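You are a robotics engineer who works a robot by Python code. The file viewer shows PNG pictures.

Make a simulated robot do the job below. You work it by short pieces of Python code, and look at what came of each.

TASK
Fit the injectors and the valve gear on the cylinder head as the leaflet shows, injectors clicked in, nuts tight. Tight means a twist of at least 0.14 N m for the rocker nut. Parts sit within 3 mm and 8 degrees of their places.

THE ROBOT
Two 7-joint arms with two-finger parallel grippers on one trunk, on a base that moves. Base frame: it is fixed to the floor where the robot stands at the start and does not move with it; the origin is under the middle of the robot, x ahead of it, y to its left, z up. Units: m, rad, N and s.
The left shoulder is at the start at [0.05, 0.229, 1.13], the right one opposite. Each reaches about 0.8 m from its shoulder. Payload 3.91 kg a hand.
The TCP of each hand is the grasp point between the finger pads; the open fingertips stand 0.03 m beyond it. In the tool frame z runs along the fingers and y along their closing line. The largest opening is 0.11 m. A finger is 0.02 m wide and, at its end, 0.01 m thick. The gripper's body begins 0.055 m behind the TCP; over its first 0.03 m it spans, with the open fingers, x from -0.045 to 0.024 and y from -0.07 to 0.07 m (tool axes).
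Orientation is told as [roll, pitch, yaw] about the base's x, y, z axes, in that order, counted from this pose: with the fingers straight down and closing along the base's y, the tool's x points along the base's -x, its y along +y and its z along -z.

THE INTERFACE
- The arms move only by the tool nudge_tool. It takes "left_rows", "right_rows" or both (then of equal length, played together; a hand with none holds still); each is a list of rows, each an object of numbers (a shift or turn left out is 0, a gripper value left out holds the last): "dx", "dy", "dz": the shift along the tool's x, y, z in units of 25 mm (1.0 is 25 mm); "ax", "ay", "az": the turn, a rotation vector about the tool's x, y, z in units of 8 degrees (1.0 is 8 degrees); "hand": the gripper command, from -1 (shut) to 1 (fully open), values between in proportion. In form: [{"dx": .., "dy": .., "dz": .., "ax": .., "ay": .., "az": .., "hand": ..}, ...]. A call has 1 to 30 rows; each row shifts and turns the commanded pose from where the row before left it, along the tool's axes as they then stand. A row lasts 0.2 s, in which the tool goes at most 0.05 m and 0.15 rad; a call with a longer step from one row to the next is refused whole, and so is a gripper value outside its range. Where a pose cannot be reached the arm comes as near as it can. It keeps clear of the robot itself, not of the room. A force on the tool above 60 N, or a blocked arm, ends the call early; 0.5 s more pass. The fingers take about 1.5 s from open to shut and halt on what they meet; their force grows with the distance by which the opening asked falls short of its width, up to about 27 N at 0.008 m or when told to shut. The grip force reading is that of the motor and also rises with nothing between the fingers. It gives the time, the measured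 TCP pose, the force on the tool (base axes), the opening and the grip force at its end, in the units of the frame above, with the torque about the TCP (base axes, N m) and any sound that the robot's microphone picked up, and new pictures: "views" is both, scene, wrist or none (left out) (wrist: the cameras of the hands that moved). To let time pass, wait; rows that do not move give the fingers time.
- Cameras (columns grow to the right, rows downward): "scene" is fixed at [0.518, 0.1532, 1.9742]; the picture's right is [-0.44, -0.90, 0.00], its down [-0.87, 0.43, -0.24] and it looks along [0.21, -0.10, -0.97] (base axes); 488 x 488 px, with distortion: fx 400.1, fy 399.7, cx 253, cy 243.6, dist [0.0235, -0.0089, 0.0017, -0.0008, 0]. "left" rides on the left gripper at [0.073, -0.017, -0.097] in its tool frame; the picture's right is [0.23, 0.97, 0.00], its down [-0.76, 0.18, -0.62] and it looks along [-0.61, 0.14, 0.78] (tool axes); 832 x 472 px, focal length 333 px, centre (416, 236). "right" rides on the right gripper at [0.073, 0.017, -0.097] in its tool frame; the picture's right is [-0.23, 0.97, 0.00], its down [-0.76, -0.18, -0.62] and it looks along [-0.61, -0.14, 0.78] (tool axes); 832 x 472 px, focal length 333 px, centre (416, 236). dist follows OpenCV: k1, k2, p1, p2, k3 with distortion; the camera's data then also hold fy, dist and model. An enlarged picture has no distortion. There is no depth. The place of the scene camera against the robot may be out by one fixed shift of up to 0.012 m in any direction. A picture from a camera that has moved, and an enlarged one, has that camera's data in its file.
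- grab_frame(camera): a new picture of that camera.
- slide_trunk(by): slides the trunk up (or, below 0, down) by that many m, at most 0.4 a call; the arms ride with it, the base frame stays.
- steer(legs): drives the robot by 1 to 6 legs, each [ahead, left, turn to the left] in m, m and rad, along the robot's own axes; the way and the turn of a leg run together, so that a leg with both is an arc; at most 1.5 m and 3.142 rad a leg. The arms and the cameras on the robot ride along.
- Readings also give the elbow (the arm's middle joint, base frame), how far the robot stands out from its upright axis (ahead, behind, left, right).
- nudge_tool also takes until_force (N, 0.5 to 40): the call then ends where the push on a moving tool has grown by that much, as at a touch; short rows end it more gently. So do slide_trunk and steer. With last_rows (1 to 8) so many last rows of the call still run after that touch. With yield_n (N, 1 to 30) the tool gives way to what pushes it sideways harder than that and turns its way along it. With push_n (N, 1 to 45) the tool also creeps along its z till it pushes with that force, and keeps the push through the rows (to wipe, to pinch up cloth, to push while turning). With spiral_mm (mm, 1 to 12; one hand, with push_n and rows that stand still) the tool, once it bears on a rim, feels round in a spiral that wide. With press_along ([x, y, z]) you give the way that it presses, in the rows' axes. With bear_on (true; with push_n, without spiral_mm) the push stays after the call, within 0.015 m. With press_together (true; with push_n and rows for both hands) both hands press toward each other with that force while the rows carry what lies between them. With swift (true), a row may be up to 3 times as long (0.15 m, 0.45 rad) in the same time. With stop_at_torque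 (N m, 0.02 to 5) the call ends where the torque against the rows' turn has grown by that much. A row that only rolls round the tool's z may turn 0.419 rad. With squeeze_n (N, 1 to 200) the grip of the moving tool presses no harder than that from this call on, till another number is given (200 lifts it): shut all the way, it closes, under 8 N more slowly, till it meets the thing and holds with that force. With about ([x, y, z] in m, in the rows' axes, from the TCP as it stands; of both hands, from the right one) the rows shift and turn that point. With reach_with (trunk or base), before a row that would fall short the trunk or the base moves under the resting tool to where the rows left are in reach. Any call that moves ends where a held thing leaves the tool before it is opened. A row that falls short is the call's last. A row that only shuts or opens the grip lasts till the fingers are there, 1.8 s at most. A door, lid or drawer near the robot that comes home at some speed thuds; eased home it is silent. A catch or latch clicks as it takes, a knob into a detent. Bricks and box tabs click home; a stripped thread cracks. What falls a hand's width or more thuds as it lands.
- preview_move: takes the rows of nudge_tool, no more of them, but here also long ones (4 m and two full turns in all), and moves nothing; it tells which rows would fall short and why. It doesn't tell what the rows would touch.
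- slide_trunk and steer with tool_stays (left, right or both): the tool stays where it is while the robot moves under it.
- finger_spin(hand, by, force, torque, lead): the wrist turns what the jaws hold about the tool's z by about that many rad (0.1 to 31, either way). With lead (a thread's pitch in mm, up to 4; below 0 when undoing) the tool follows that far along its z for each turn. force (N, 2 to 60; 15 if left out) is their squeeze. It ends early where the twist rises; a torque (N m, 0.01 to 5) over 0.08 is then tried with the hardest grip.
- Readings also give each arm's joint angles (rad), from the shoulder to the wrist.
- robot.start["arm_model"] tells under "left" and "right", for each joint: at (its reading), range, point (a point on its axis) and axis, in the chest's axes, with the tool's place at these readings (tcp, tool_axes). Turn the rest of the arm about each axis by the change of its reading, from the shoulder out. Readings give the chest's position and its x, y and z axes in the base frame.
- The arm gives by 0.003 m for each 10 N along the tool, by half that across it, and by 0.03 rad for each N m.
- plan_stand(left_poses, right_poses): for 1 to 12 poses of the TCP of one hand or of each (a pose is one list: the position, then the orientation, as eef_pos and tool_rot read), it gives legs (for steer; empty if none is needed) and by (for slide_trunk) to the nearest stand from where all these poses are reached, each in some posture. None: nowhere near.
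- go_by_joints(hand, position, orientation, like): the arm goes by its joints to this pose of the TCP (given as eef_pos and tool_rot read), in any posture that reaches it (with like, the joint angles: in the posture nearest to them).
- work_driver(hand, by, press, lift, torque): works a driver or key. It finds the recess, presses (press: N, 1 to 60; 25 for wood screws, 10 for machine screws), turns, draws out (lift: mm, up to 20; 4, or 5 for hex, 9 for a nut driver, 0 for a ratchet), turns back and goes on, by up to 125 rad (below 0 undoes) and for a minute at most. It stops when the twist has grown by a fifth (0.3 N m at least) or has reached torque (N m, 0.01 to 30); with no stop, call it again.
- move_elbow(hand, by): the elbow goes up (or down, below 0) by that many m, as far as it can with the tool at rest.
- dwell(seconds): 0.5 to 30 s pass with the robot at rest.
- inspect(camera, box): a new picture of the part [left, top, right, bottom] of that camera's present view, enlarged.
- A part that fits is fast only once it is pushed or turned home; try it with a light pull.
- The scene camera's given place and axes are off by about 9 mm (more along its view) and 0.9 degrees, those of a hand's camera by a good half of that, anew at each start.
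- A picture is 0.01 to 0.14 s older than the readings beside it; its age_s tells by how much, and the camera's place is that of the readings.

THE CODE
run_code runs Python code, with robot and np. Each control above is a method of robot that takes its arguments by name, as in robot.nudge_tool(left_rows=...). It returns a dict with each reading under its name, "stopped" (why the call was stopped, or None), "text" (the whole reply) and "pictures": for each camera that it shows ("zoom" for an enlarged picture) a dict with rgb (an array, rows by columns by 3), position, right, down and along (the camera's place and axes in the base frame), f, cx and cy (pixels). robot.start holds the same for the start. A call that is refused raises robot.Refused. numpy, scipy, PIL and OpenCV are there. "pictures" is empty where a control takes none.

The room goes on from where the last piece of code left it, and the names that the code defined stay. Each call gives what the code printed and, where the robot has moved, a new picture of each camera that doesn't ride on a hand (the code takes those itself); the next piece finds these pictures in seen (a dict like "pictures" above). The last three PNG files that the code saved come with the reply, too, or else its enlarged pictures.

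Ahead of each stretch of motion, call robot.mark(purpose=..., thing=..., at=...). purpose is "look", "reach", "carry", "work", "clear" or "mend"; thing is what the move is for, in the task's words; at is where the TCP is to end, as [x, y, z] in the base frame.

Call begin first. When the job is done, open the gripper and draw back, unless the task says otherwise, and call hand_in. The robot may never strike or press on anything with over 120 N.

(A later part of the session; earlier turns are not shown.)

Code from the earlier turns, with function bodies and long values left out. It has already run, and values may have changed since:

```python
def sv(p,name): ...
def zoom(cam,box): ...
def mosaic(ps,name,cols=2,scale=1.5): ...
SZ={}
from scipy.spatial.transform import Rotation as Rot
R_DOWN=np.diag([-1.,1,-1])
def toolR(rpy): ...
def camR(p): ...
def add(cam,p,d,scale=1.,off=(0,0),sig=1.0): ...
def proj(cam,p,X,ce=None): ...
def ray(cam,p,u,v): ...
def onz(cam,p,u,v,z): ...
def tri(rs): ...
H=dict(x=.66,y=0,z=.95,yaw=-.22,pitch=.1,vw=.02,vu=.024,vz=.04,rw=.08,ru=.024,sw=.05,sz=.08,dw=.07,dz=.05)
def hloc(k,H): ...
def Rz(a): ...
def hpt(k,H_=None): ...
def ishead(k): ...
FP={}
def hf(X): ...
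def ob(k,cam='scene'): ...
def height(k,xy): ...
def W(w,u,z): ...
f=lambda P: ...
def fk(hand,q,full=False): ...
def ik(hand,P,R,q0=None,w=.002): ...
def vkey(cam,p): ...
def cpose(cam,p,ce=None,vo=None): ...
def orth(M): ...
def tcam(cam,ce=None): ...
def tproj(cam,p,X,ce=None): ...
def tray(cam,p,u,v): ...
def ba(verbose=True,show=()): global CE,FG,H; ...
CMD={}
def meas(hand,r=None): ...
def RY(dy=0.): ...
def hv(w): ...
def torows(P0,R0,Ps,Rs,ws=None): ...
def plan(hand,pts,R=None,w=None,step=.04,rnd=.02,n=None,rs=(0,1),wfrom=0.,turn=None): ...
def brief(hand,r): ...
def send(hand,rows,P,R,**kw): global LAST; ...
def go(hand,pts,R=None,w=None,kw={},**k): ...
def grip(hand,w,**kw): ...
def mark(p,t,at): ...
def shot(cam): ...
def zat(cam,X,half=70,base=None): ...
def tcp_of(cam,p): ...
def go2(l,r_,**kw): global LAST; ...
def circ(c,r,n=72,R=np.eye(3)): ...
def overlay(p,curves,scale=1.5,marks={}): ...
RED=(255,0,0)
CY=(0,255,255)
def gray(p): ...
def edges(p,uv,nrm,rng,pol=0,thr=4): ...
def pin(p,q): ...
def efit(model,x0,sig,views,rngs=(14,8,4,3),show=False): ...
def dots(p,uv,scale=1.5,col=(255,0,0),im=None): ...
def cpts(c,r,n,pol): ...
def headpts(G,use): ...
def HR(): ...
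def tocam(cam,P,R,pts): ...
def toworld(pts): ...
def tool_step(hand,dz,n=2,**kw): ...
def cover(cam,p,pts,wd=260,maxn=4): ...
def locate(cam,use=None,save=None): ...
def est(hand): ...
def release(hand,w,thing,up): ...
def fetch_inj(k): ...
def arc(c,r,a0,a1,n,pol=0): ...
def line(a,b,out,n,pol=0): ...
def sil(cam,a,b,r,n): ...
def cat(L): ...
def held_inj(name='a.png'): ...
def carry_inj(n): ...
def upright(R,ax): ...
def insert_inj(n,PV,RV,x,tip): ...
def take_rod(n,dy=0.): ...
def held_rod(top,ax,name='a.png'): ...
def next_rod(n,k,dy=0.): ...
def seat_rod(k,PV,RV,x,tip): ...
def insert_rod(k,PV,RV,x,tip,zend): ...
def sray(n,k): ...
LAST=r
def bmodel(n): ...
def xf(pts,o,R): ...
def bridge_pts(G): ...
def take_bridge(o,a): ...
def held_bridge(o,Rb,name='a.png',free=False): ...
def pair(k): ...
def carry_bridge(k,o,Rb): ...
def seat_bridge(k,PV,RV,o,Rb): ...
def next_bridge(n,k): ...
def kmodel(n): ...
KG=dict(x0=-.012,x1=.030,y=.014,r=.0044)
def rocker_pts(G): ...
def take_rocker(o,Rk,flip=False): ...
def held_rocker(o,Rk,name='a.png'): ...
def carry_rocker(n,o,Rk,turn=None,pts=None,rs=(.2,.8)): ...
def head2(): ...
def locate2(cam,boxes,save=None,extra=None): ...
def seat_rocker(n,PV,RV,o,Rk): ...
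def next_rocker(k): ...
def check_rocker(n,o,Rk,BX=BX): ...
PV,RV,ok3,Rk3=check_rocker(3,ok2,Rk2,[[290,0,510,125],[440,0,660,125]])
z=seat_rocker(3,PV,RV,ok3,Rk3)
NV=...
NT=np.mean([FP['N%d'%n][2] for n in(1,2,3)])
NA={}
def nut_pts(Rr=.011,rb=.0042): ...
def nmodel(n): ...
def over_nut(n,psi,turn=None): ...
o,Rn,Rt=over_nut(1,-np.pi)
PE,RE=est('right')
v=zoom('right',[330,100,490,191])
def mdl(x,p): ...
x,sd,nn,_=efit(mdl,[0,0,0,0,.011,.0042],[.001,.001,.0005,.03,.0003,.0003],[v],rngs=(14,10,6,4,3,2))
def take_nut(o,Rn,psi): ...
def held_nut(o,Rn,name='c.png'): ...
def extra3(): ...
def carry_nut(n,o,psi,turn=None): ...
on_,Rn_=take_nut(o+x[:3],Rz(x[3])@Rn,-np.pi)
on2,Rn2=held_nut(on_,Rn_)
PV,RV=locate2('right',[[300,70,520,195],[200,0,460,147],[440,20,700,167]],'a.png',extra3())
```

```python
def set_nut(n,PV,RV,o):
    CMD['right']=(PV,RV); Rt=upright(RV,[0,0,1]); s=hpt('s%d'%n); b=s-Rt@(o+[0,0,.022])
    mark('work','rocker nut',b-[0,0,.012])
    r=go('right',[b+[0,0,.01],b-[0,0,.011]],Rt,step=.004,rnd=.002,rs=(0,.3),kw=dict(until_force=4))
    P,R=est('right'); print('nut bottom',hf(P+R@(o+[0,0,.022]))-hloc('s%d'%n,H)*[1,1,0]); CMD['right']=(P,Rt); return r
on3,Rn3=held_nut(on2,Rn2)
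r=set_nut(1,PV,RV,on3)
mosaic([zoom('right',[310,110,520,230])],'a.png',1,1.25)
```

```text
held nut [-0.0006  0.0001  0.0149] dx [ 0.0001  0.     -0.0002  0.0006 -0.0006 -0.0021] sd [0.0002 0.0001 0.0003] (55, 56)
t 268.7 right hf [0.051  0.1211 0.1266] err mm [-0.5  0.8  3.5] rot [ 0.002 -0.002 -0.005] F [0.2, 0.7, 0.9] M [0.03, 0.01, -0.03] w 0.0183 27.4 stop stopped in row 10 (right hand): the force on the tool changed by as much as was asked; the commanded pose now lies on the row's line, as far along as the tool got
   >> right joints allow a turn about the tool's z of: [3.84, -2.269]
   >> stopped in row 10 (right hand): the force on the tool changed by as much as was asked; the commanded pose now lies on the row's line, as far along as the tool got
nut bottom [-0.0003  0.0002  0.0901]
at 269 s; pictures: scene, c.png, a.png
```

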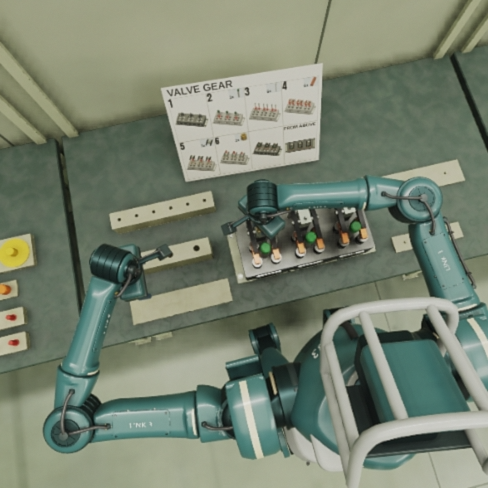

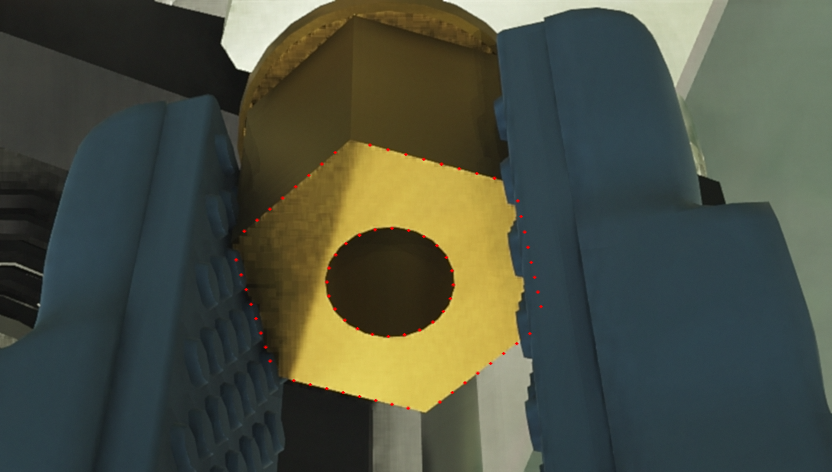

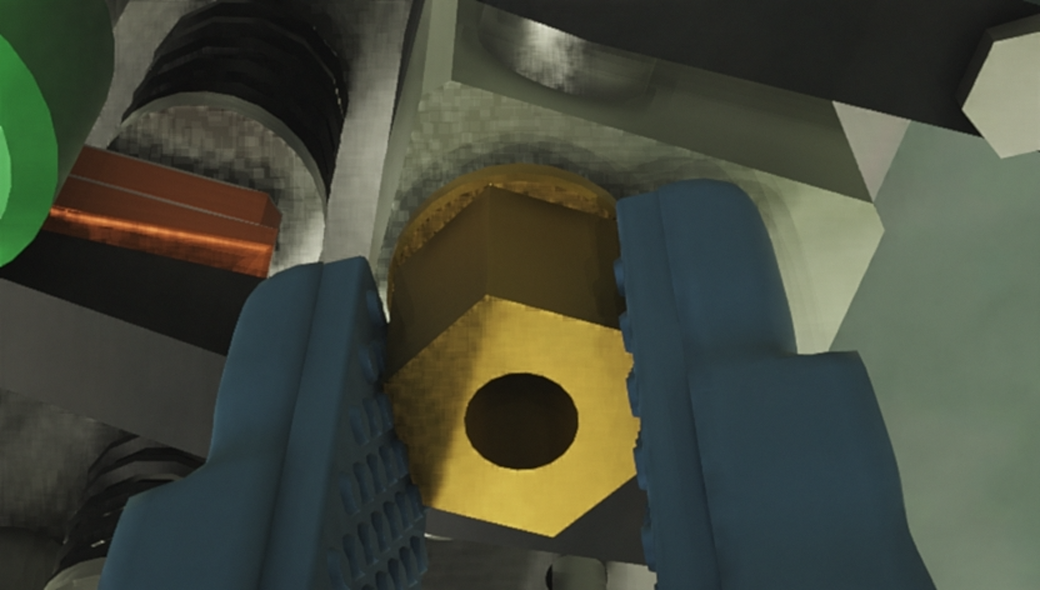

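```python
def spin(by,torque=.2,force=15):
    global LAST
    r=robot.finger_spin(hand='right',by=by,force=force,torque=torque,lead=1.25); LAST=r; CMD['right']=est('right'); brief('right',r)
    print('yaw',np.degrees(np.array(r['right_tool_rot'])[2]-H['yaw']),r['right_joint angles']); return r
def nut_height(n,name='a.png'):
    P,R=est('right'); s=hpt('s%d'%n); v=zoom('right',[335,135,505,232]); best=None
    for z0 in(.107,.1095,.112):
      for a0 in np.radians([0,20,40]):
        o=np.r_[s[:2],H['z']+z0]
        def mdl(x,p): return tocam('right',P,R,xf(nut_pts(.011,.00425),o+x[:3],Rz(a0+x[3])))
        x,sd,nn,_=efit(mdl,np.zeros(4),[.0006,.0006,.002,.2],[v],rngs=(14,8,5,3,2))
        if best is None or nn[0]>best[0][0]: best=(nn,hf(o+x[:3])-hloc('s%d'%n,H)*[1,1,0],a0+x[3],pin(v,mdl(x,v)[0]))
    print('nut top',best[1],'angle',np.degrees(best[2])%60,best[0]); mosaic([dict(rgb=dots(v,best[3],1.))],name,1,1); return best[1][2]
r=spin(9.4); nut_height(1); sv(shot('right'),'b.png')
```

```text
t 295.1 right hf [0.0524 0.1196 0.1263] err mm [ 0.2 -0.4  0.1] rot [-0.001  0.    -0.001] F [-0.5, -0.1, 0.0] M [-0.02, -0.02, 0.01] w 0.0297 0.0 stop None
   >> fingers rolled: 9.407
   >> strokes: 4
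yaw 120.75986718744012 [1.85, -0.061, -1.756, 1.328, -1.244, 1.454, 2.377]
nut top [ 0.0004 -0.0001  0.1109] angle 48.609135446845144 (72, 72)
at 295 s; pictures: scene, a.png, b.png
```

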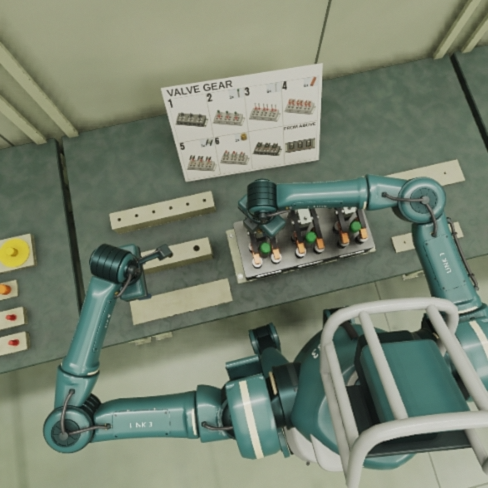

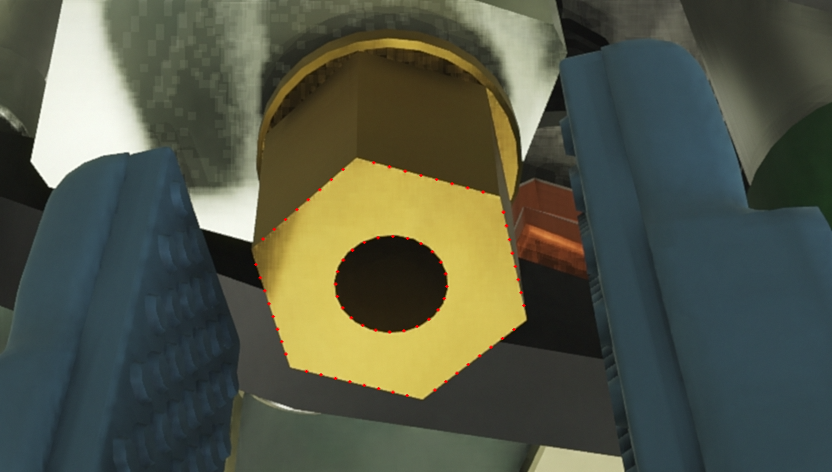

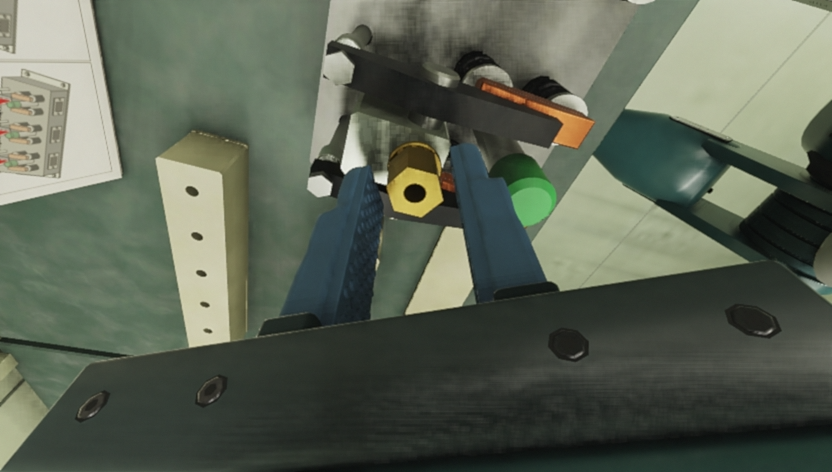

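```python
print(r['text'])
def nut_height(n,name='a.png',save=None):
    P,R=locate2('right',[[300,80,520,205],[200,0,460,147],[440,20,700,167]],save,extra3()); s=hpt('s%d'%n); v=zoom('right',[335,135,505,232]); best=None
    for z0 in(.107,.1095,.112):
      for a0 in np.radians([0,20,40]):
        o=np.r_[s[:2],H['z']+z0]
        def mdl(x,p): return tocam('right',P,R,xf(nut_pts(.011,.00425),o+x[:3],Rz(a0+x[3])))
        x,sd,nn,_=efit(mdl,np.zeros(4),[.0002,.0002,.003,.2],[v],rngs=(14,8,5,3,2))
        if best is None or nn[0]>best[0][0]: best=(nn,hf(o+x[:3])-hloc('s%d'%n,H)*[1,1,0],a0+x[3],pin(v,mdl(x,v)[0]))
    print('nut top',best[1],'angle',np.degrees(best[2])%60,best[0]); mosaic([dict(rgb=dots(v,best[3],1.))],name,1,1); return best[1][2]
nut_height(1,save='b.png')
```

```text
time_s: 295.1
left_eef_pos: [0.7619, 0.3222, 1.0335]
left_tool_rot: [-0.002, 0.003, 1.348]
left_contact_force: [-0.3, -0.4, 0.1]
left_mean force: [-0.21, -0.25, 0.13]
left_moment: [0.01, 0.01, -0.01]
left_width: 0.0717
left_grasp_force: 0.1
left_joint angles: [1.887, 1.452, -1.59, 1.986, -1.414, 1.822, -1.026]
left_elbow: [0.5349, 0.5099, 1.1446]
right_eef_pos: [0.7675, 0.0108, 0.99]
right_tool_rot: [0.006, 0.001, 1.894]
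right_contact_force: [-0.5, -0.1, 0.0]
right_mean force: [-0.01, -0.02, -0.08]
right_moment: [-0.02, -0.02, 0.01]
right_width: 0.0297
right_grasp_force: 0.0
right_joint angles: [1.85, -0.061, -1.756, 1.328, -1.244, 1.454, 2.377]
right_elbow: [0.6239, -0.249, 1.2088]
trunk travel left (down, up): [-0.348, 0.155]
robot x, y, heading: [0.3261, 0.0121, -0.211]
stands out: [0.493, 0.295, 0.595, 0.295]
chest position: [0.325, 0.0086, 1.1281]
chest axes: [[0.9776, -0.2103, 0.0], [0.2103, 0.9776, 0.0], [0.0, 0.0, 1.0]]
fingers rolled: 9.407
strokes: 4
locate right hf [0.0521 0.12   0.1253] vs reading mm [-0.1  0.1 -0.9] [ 0.0003 -0.0011 -0.    ] sd [0.05 0.09 0.1 ] (147, 175) tilt [ 0.0003 -0.0011 -0.    ]
nut top [ 0.0002 -0.      0.11  ] angle 48.62223672213702 (72, 72)
at 295 s; pictures: b.png, a.png
```

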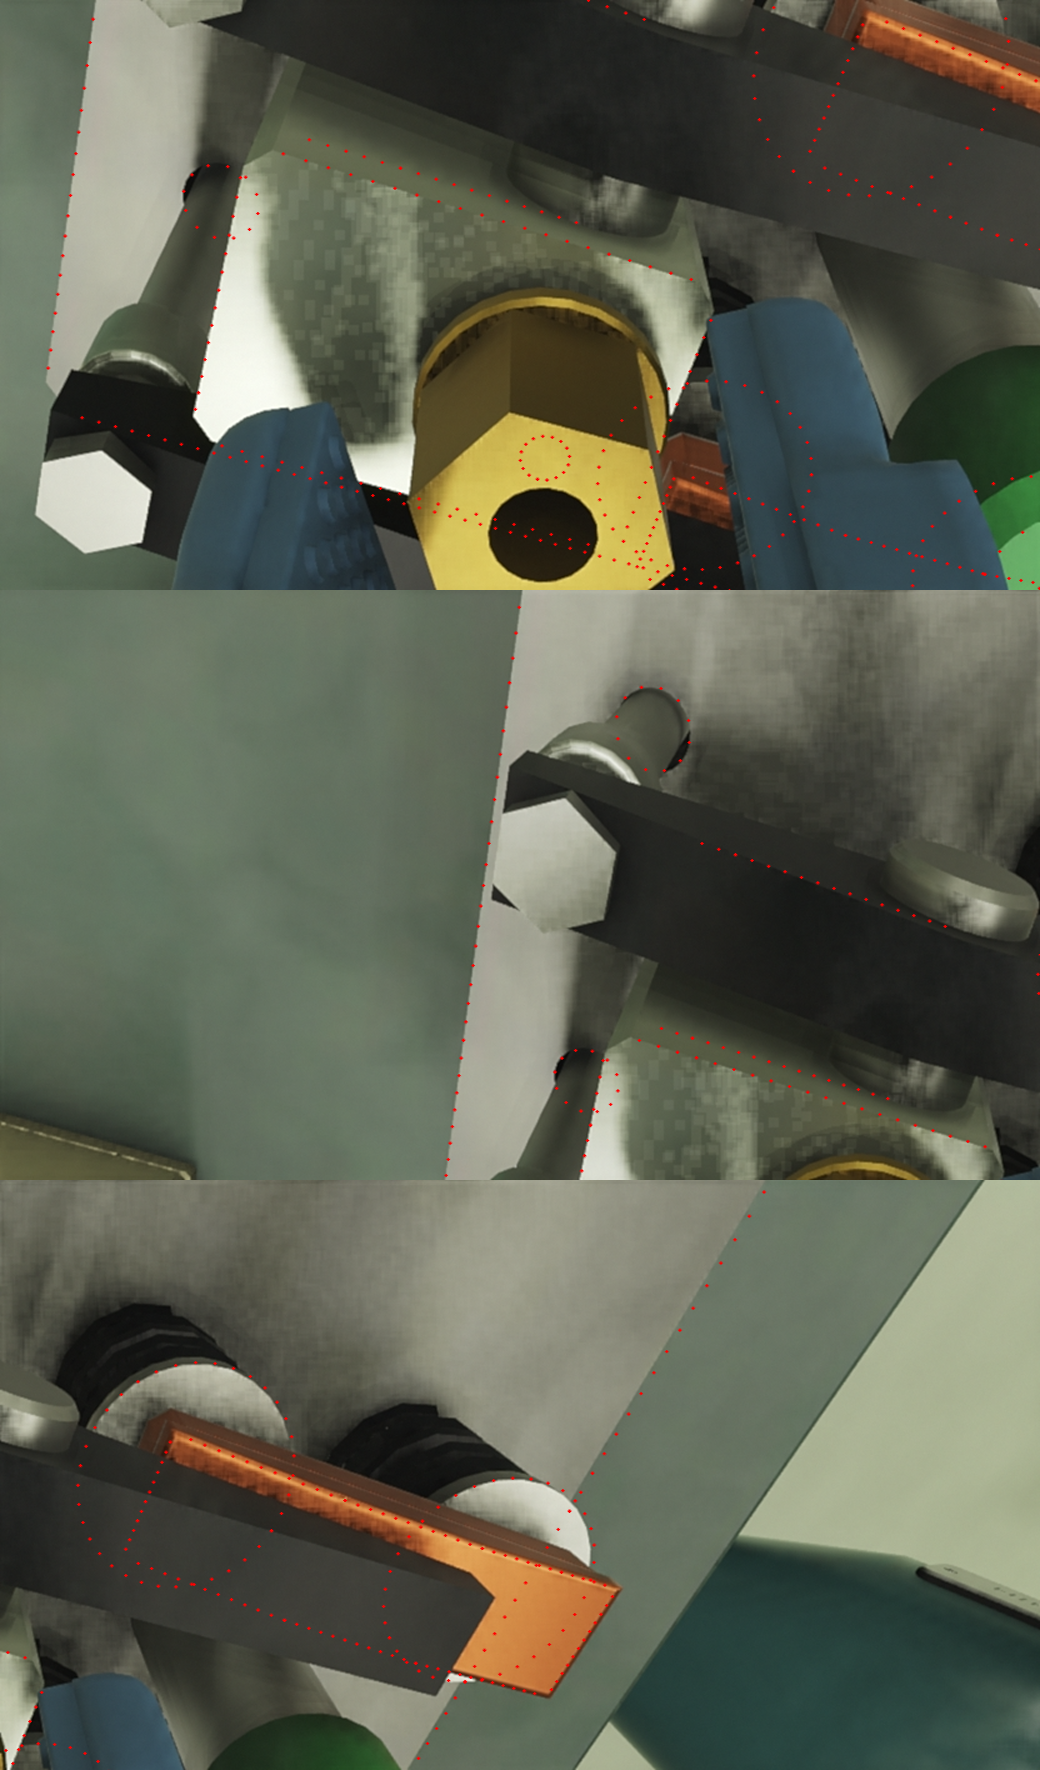

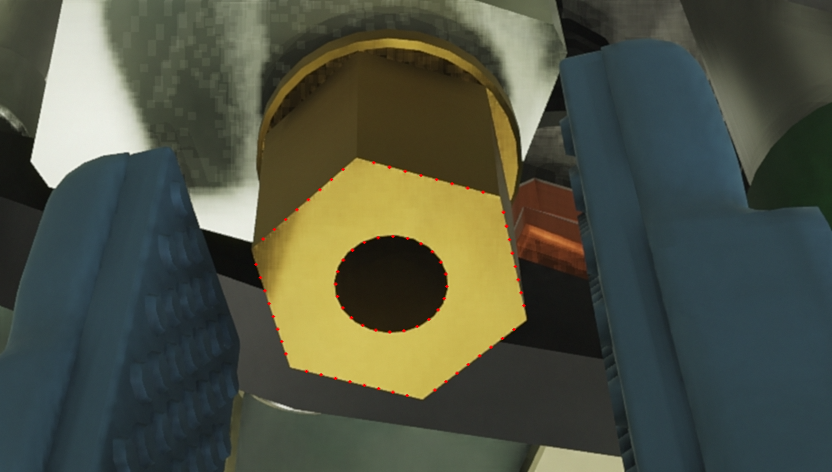

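```python
r=spin(25); nut_height(1); sv(shot('right'),'b.png')
```

```text
t 354.9 right hf [0.0511 0.1196 0.1219] err mm [-0.3  0.3 -0.5] rot [-0.001  0.001  0.001] F [0.4, -0.4, 0.9] M [0.01, 0.01, 0.03] w 0.0297 0.0 stop the twist at the wrist rose to the torque asked for
   >> fingers rolled: 15.184
   >> strokes: 7
   >> stopped: the twist at the wrist rose to the torque asked for
yaw 166.25271612082747 [1.737, -0.047, -1.621, 1.328, -1.386, 1.555, 1.614]
locate right hf [0.0514 0.1199 0.1226] vs reading mm [0.2 0.6 0.2] [ 0.0023 -0.0004  0.    ] sd [0.05 0.05 0.11] (153, 177) tilt [ 0.0023 -0.0004  0.    ]
nut top [ 0.0003 -0.0001  0.1073] angle 35.15580024482985 (72, 72)
at 355 s; pictures: scene, a.png, b.png
```

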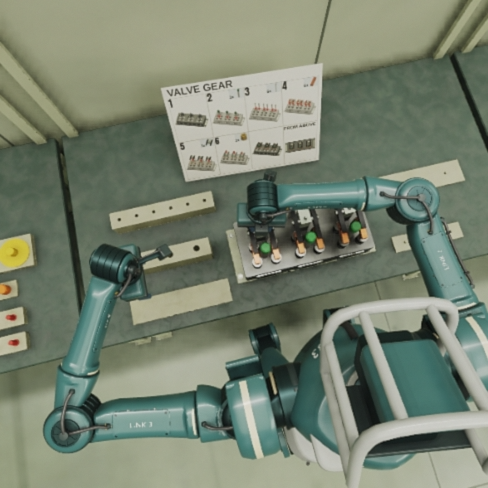

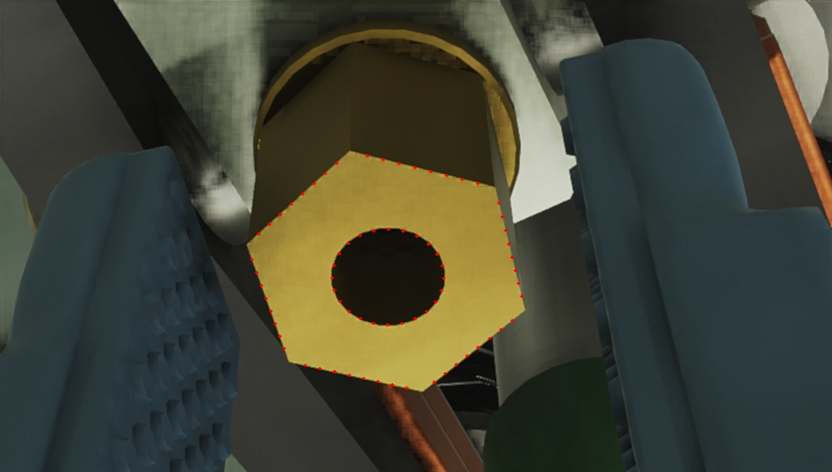

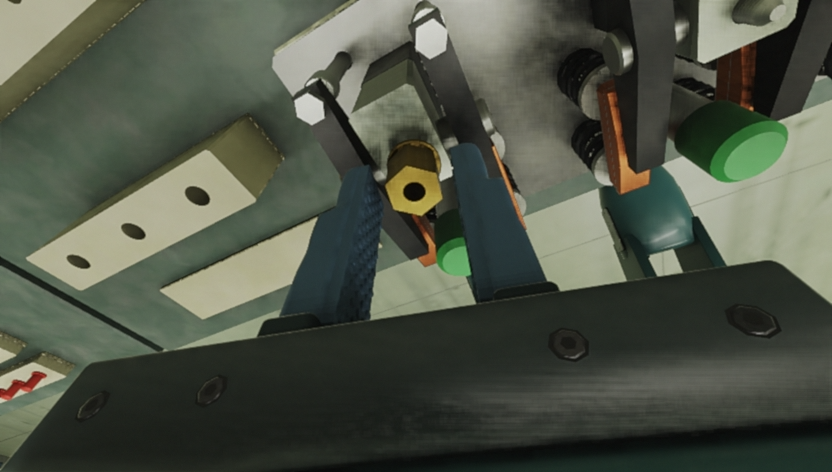

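```python
def fetch_nut(k,psi,n):
    mark('clear','rocker nut',CMD['right'][0]+[0,0,.03])
    o,Rn,Rt=over_nut(k,psi)
    PE,RE=est('right'); v=zoom('right',[330,100,490,191])
    def mdl(x,p): return tocam('right',PE,RE,xf(nut_pts(.011,.00425),o+x[:3],Rz(x[3])@Rn))
    x,sd,nn,_=efit(mdl,np.zeros(4),[.001,.001,.0005,.03],[v],rngs=(16,10,6,4,3,2)); print('nut on tray',x,nn)
    mosaic([dict(rgb=dots(v,pin(v,mdl(x,v)[0]),1.))],'b.png',1,1); assert nn[0]>55
    CMD['right']=(PE,orth(RE+CMD['right'][1]))
    a,b=take_nut(o+x[:3],Rz(x[3])@Rn,psi); assert .017<LAST['right_width']<.0205
    a[1]=0; a,b=held_nut(a,b)
    carry_nut(n,a,np.radians(-60))
    PV,RV=locate2('right',[[300,70,520,195],[200,0,460,147],[440,20,700,167]],None,extra3())
    a,b=held_nut(a,b); print('nut-stud',Rz(-H['yaw'])@(PV+RV@(a+[0,0,.022])-hpt('s%d'%n))); sv(shot('right'),'a.png')
    return PV,RV,a
PV,RV,on3=fetch_nut(2,np.radians(-120),2)
```

```text
t 358.7 right hf [-0.0519 -0.3428 -0.0084] err mm [-0.1  1.1 -0.5] rot [0.002 0.004 0.001] F [0.6, -0.5, 0.5] M [0.04, 0.04, 0.03] w 0.0338 0.0 stop None
   >> right joints allow a turn about the tool's z of: [3.316, -2.618]
nut on tray [-0.0002 -0.0003 -0.0001 -0.0096] (72, 72)
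t 360.6 right hf [-0.0498 -0.3457 -0.035 ] err mm [ 2.1 -1.4  0.9] rot [0.    0.    0.001] F [-0.5, -0.7, 0.6] M [0.0, 0.01, -0.04] w 0.0187 26.7 stop None
   >> right joints allow a turn about the tool's z of: [3.316, -2.618]
held nut [0.0003 0.     0.0149] dx [ 0.0001  0.     -0.0002  0.0003 -0.0007 -0.0031] sd [0.0002 0.0001 0.0003] (59, 60)
t 364.1 right hf [ 0.0521 -0.0004  0.1547] err mm [ 0.2 -0.1 -1.4] rot [ 0.002 -0.     0.003] F [0.1, -1.0, -0.4] M [0.03, -0.02, 0.05] w 0.0187 26.9 stop None
   >> right joints allow a turn about the tool's z of: [3.84, -2.269]
locate right hf [0.052  0.0008 0.1559] vs reading mm [0.7 0.8 1.2] [-0.0017  0.0009  0.0018] sd [0.07 0.09 0.1 ] (246, 293) tilt [ 0.0005 -0.0006  0.005 ]
held nut [0.0004 0.0001 0.0147] dx [ 0.0001  0.     -0.0002  0.0006 -0.0003 -0.0015] sd [0.0002 0.0001 0.0003] (59, 59)
nut-stud [0.     0.0012 0.0219]
at 364 s; pictures: scene, b.png, c.png, a.png
```

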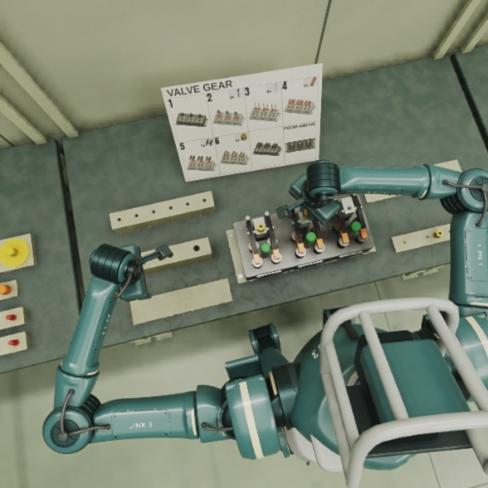

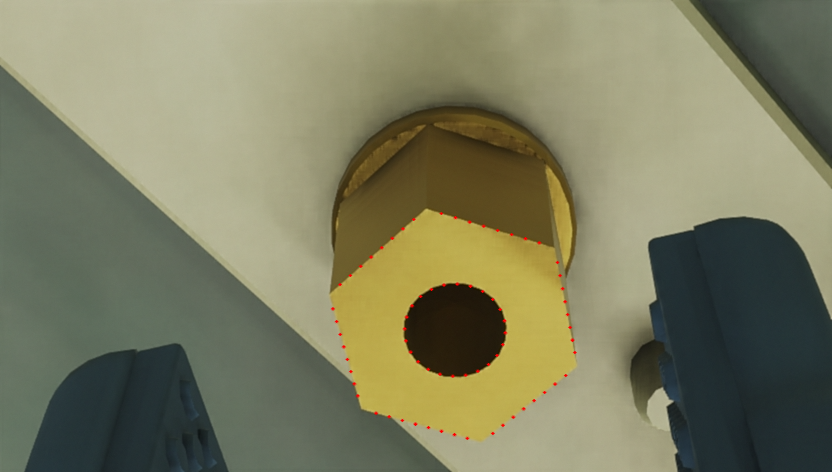

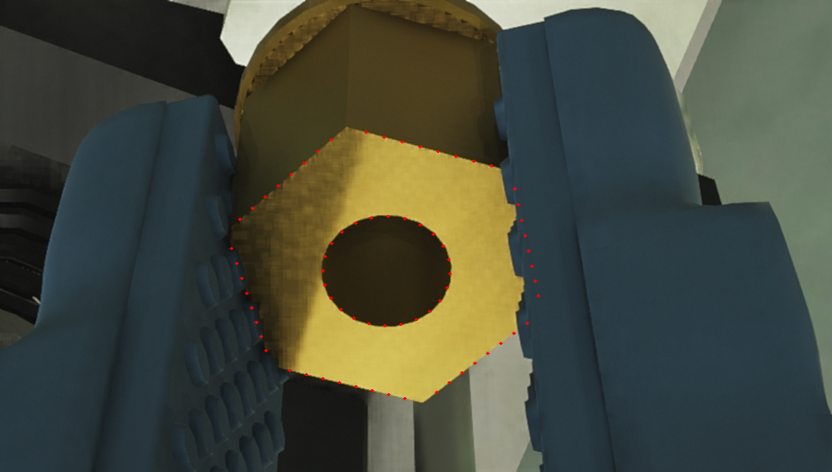

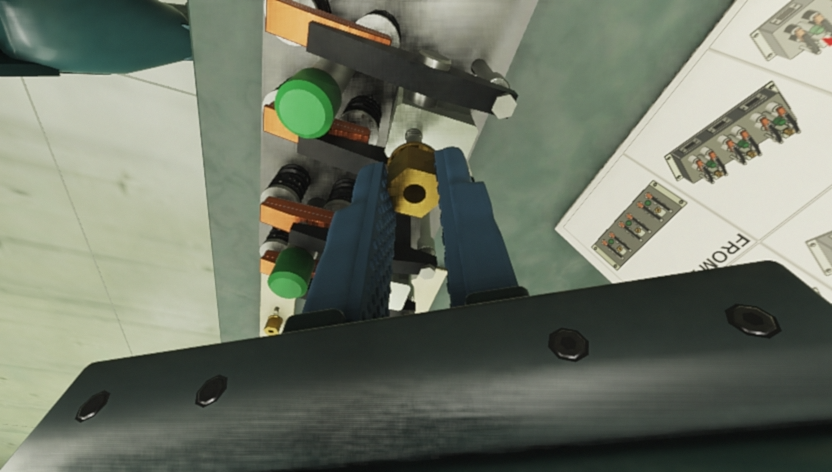

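```python
r=set_nut(2,PV,RV,on3)
P,R=CMD['right']; zb=hf(P+R@(on3+[0,0,.022]))[2]
assert abs(zb-.090)<.0017
r=spin(31); nut_height(2); sv(shot('right'),'b.png')
```

```text
t 366.8 right hf [0.0523 0.     0.1283] err mm [0.3 0.4 5.4] rot [ 0.012 -0.004 -0.003] F [0.6, 1.7, -0.2] M [0.01, -0.04, 0.03] w 0.0187 26.8 stop stopped in row 11 (right hand): the force on the tool changed by as much as was asked; the commanded pose now lies on the row's line, as far along as the tool got
   >> right joints allow a turn about the tool's z of: [4.189, -2.269]
   >> stopped in row 11 (right hand): the force on the tool changed by as much as was asked; the commanded pose now lies on the row's line, as far along as the tool got
nut bottom [0.     0.0009 0.0909]
t 432.4 right hf [0.0524 0.0011 0.1227] err mm [ 0.5  1.1 -0.6] rot [ 0.  0. -0.] F [0.3, 0.0, 0.2] M [-0.03, 0.02, -0.02] w 0.03 0.1 stop None
   >> fingers rolled: 22.689
   >> strokes: 8
yaw 85.98132902299915 [1.585, 0.333, -1.438, 1.684, -1.536, 1.698, 2.998]
locate right hf [0.0519 0.0001 0.1237] vs reading mm [0.1 0.1 0.4] [-0.0003 -0.0015  0.001 ] sd [0.06 0.1  0.09] (159, 203) tilt [-0.0003 -0.0015  0.001 ]
nut top [-0.0001 -0.0003  0.1079] angle 13.772022497114756 (72, 72)
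at 432 s; pictures: scene, a.png, b.png
```

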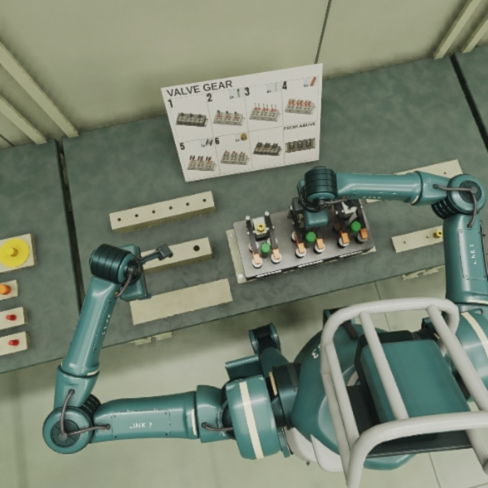

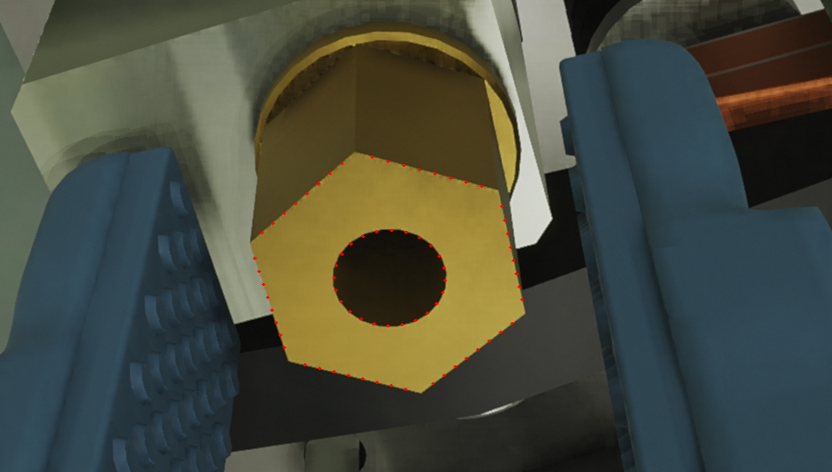

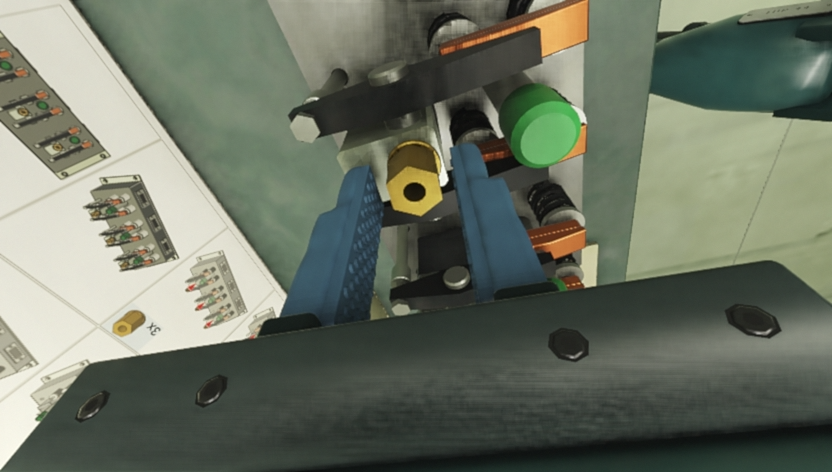

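```python
r=spin(8); nut_height(2); sv(shot('right'),'b.png')
```

```text
t 453.7 right hf [0.0523 0.0008 0.1222] err mm [ 0.3  1.  -0.5] rot [-0.    -0.001 -0.001] F [-0.6, 0.1, -0.2] M [0.03, 0.01, -0.01] w 0.0298 0.0 stop the twist at the wrist rose to the torque asked for
   >> fingers rolled: 1.937
   >> strokes: 3
   >> stopped: the twist at the wrist rose to the torque asked for
yaw 166.36730767985364 [1.56, 0.332, -1.412, 1.684, -1.552, 1.719, 1.592]
locate right hf [0.0517 0.0003 0.1235] vs reading mm [-0.2  0.6  0.8] [-0.0022 -0.0014  0.0022] sd [0.05 0.06 0.09] (169, 188) tilt [-0.0022 -0.0014  0.0022]
nut top [0.0002 0.0003 0.108 ] angle 35.857963523725815 (72, 72)
at 454 s; pictures: scene, a.png, b.png
```

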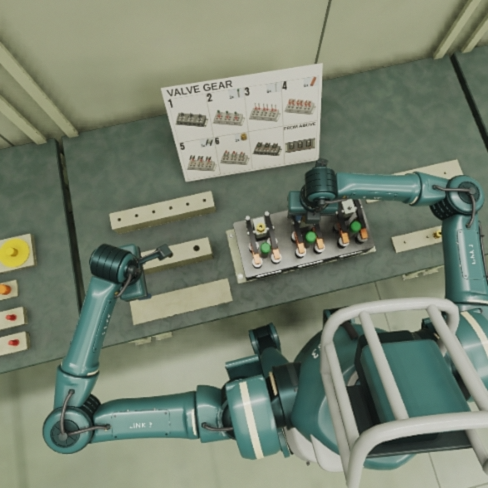

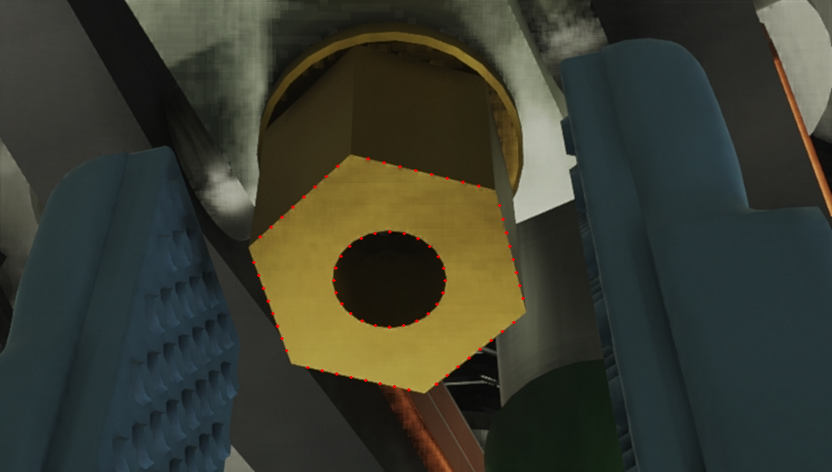

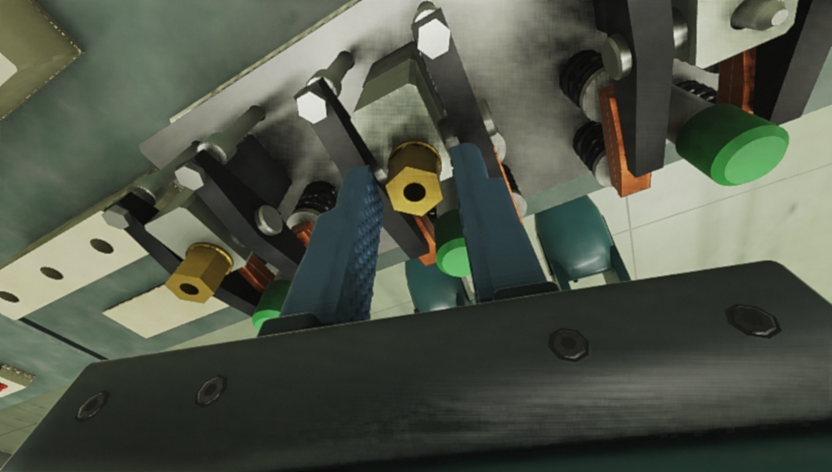

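```python
PV,RV,on3=fetch_nut(3,np.radians(-120),3)
```

```text
t 457.1 right hf [-0.0471 -0.3982 -0.0092] err mm [ 0.7 -0.7 -1.3] rot [ 0.007 -0.    -0.004] F [-0.4, -0.9, -0.2] M [0.0, 0.01, -0.03] w 0.0336 0.0 stop None
   >> right joints allow a turn about the tool's z of: [3.491, -2.443]
nut on tray [-0.0002 -0.0007 -0.0003 -0.0065] (71, 72)
t 458.8 right hf [-0.0483 -0.3968 -0.0341] err mm [-0.5  1.4  2. ] rot [-0.001  0.     0.004] F [-0.7, 0.4, 0.4] M [-0.02, -0.01, 0.0] w 0.0186 27.1 stop None
   >> right joints allow a turn about the tool's z of: [3.316, -2.443]
held nut [-0.0007  0.0001  0.0157] dx [-0.0002  0.0001 -0.0002  0.0005 -0.0005 -0.0033] sd [0.0002 0.0001 0.0003] (58, 63)
t 461.8 right hf [ 0.0512 -0.1186  0.1563] err mm [-0.2  0.6 -0.6] rot [-0.001  0.001 -0.   ] F [0.3, 0.3, -2.0] M [0.0, 0.01, 0.03] w 0.0186 26.7 stop None
   >> right joints allow a turn about the tool's z of: [3.84, -2.094]
locate right hf [ 0.0516 -0.1184  0.157 ] vs reading mm [ 1.4 -0.5 -0.2] [ 0.0011  0.0004 -0.0045] sd [0.07 0.09 0.11] (223, 280) tilt [-0.0005  0.0003 -0.0033]
held nut [-0.0006  0.0001  0.0156] dx [ 0.0001  0.     -0.0001  0.0011  0.     -0.0007] sd [0.0002 0.0001 0.0003] (56, 56)
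nut-stud [0.0002 0.0008 0.0222]
at 462 s; pictures: scene, b.png, c.png, a.png
```

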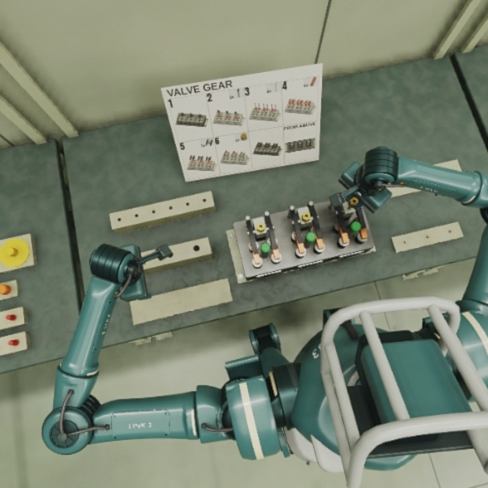

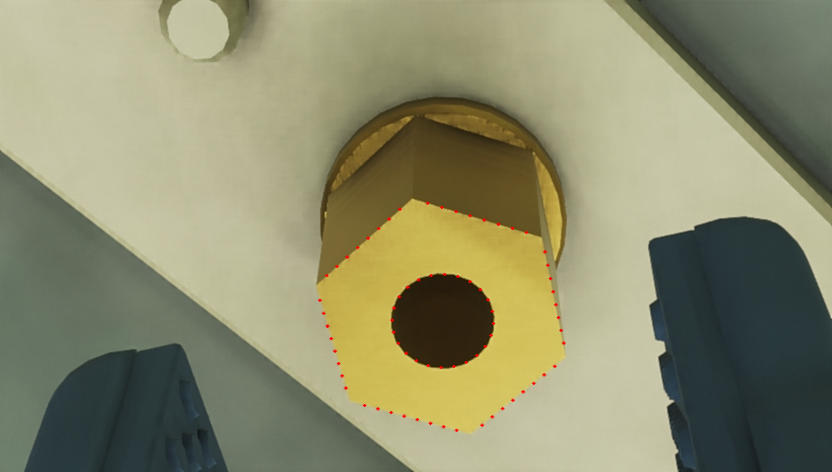

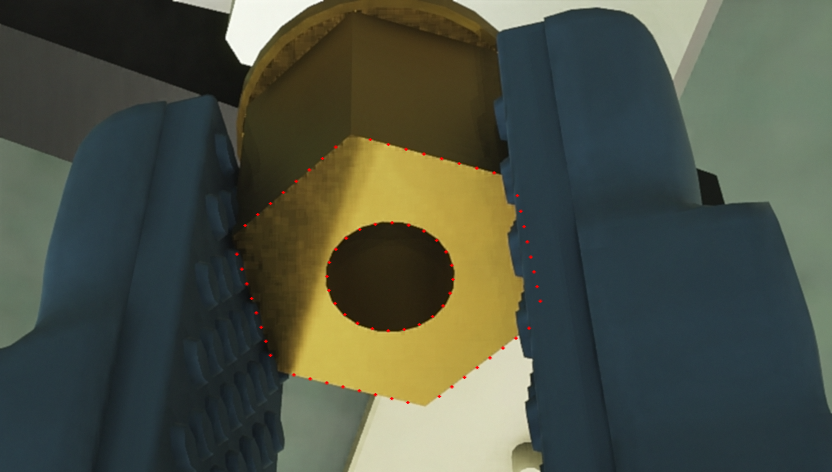

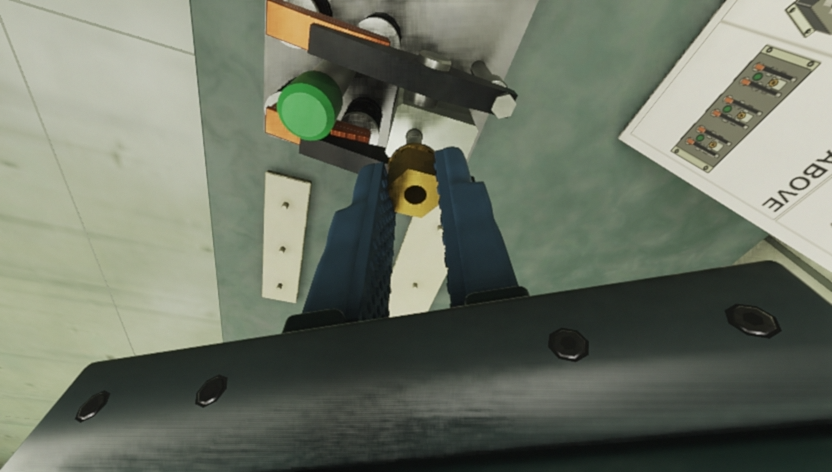

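```python
r=set_nut(3,PV,RV,on3)
P,R=CMD['right']; zb=hf(P+R@(on3+[0,0,.022]))[2]
assert abs(zb-.090)<.0017
r=spin(31)
if not r['stopped']: r=spin(8)
nut_height(3); sv(shot('right'),'b.png')
```

```text
t 464.6 right hf [ 0.0522 -0.1192  0.128 ] err mm [0.7 0.1 4.2] rot [ 0.001 -0.003  0.002] F [-0.4, 0.9, -0.3] M [-0.03, -0.12, 0.01] w 0.0186 27.4 stop stopped in row 11 (right hand): the force on the tool changed by as much as was asked; the commanded pose now lies on the row's line, as far along as the tool got
   >> right joints allow a turn about the tool's z of: [3.84, -2.094]
   >> stopped in row 11 (right hand): the force on the tool changed by as much as was asked; the commanded pose now lies on the row's line, as far along as the tool got
nut bottom [0.0002 0.0007 0.0906]
t 529.6 right hf [ 0.0523 -0.1203  0.1232] err mm [-0.1  0.3 -0.3] rot [ 0.     0.    -0.002] F [-0.6, 0.2, 0.7] M [-0.05, 0.01, -0.02] w 0.0295 0.0 stop None
   >> fingers rolled: 22.34
   >> strokes: 8
yaw 99.04476675198191 [1.347, 0.639, -1.136, 1.866, -1.651, 1.906, 2.588]
t 550.8 right hf [ 0.0509 -0.1208  0.1238] err mm [-0.5 -0.5  0.8] rot [-0.001  0.    -0.001] F [-0.1, 0.4, 0.6] M [0.0, 0.01, 0.0] w 0.0295 0.1 stop the twist at the wrist rose to the torque asked for
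   >> fingers rolled: 2.339
   >> strokes: 3
   >> stopped: the twist at the wrist rose to the torque asked for
yaw 165.8516456642359 [1.358, 0.641, -1.152, 1.864, -1.642, 1.897, 1.426]
locate right hf [ 0.0517 -0.1205  0.1232] vs reading mm [ 0.3 -0.3  0.3] [ 0.0038 -0.0033 -0.0007] sd [0.06 0.08 0.18] (188, 199) tilt [ 0.0038 -0.0033 -0.0007]
nut top [ 0.     -0.0006  0.107 ] angle 34.32472318126555 (68, 72)
at 551 s; pictures: scene, a.png, b.png
```

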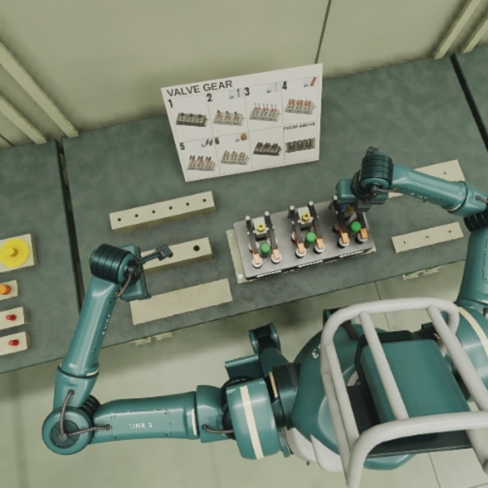

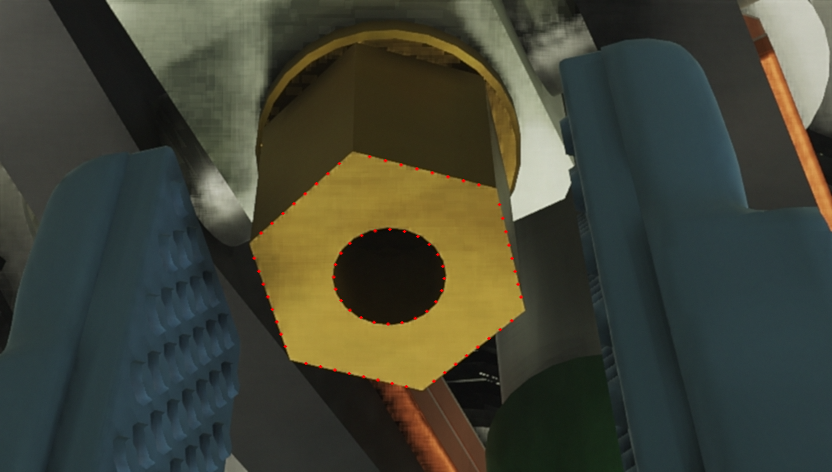

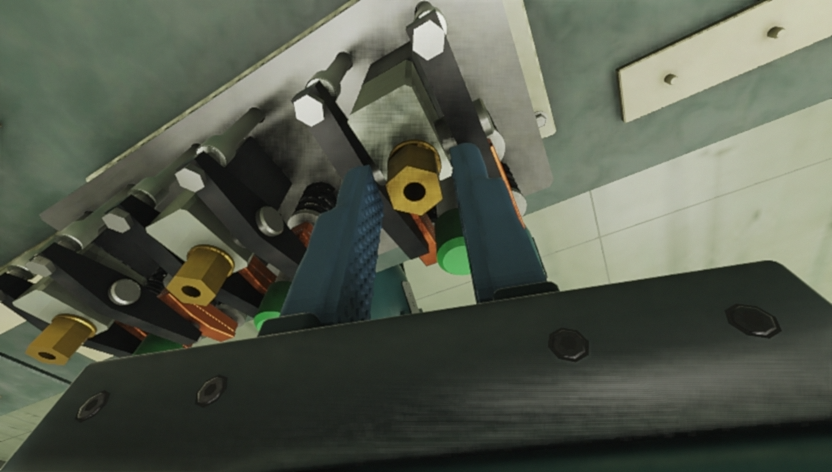

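```python
c=hf(CMD['right'][0]); E=W(.02,-.36,.2)
mark('clear','rocker nut',E)
r=go('right',[W(c[0],c[1],.175),E],w=.11,wfrom=.4,rnd=.03)
z=zoom('scene',[228,175,378,295]); cs=[]
for n in(1,2,3):
    u=(2-n)*H['pitch']
    cs+=[(proj('scene',z,circ(W(0,u,.096),.010)),RED),(proj('scene',z,circ(W(H['sw'],u,.107),.0042)),RED)]
    for s in(1,-1):
        cs+=[(proj('scene',z,circ(W(.09,u+s*.026,.0805),.004)),RED),(proj('scene',z,np.array([W(-.02,u+s*.026-.0075,.057),W(-.03,u+s*.026-.0075,.0553),W(-.03,u+s*.026+.0075,.0553),W(-.02,u+s*.026+.0075,.057)])),CY)]
mosaic([overlay(z,cs,2.6)],'a.png',1,1)
```

```text
t 553.3 right hf [ 0.0209 -0.3595  0.2001] err mm [0.9 0.5 0.1] rot [-0.004 -0.004 -0.002] F [0.4, 0.3, -0.4] M [-0.01, -0.01, 0.01] w 0.1098 0.1 stop None
   >> right joints allow a turn about the tool's z of: [2.094, -3.84]
at 553 s; pictures: scene, a.png
```

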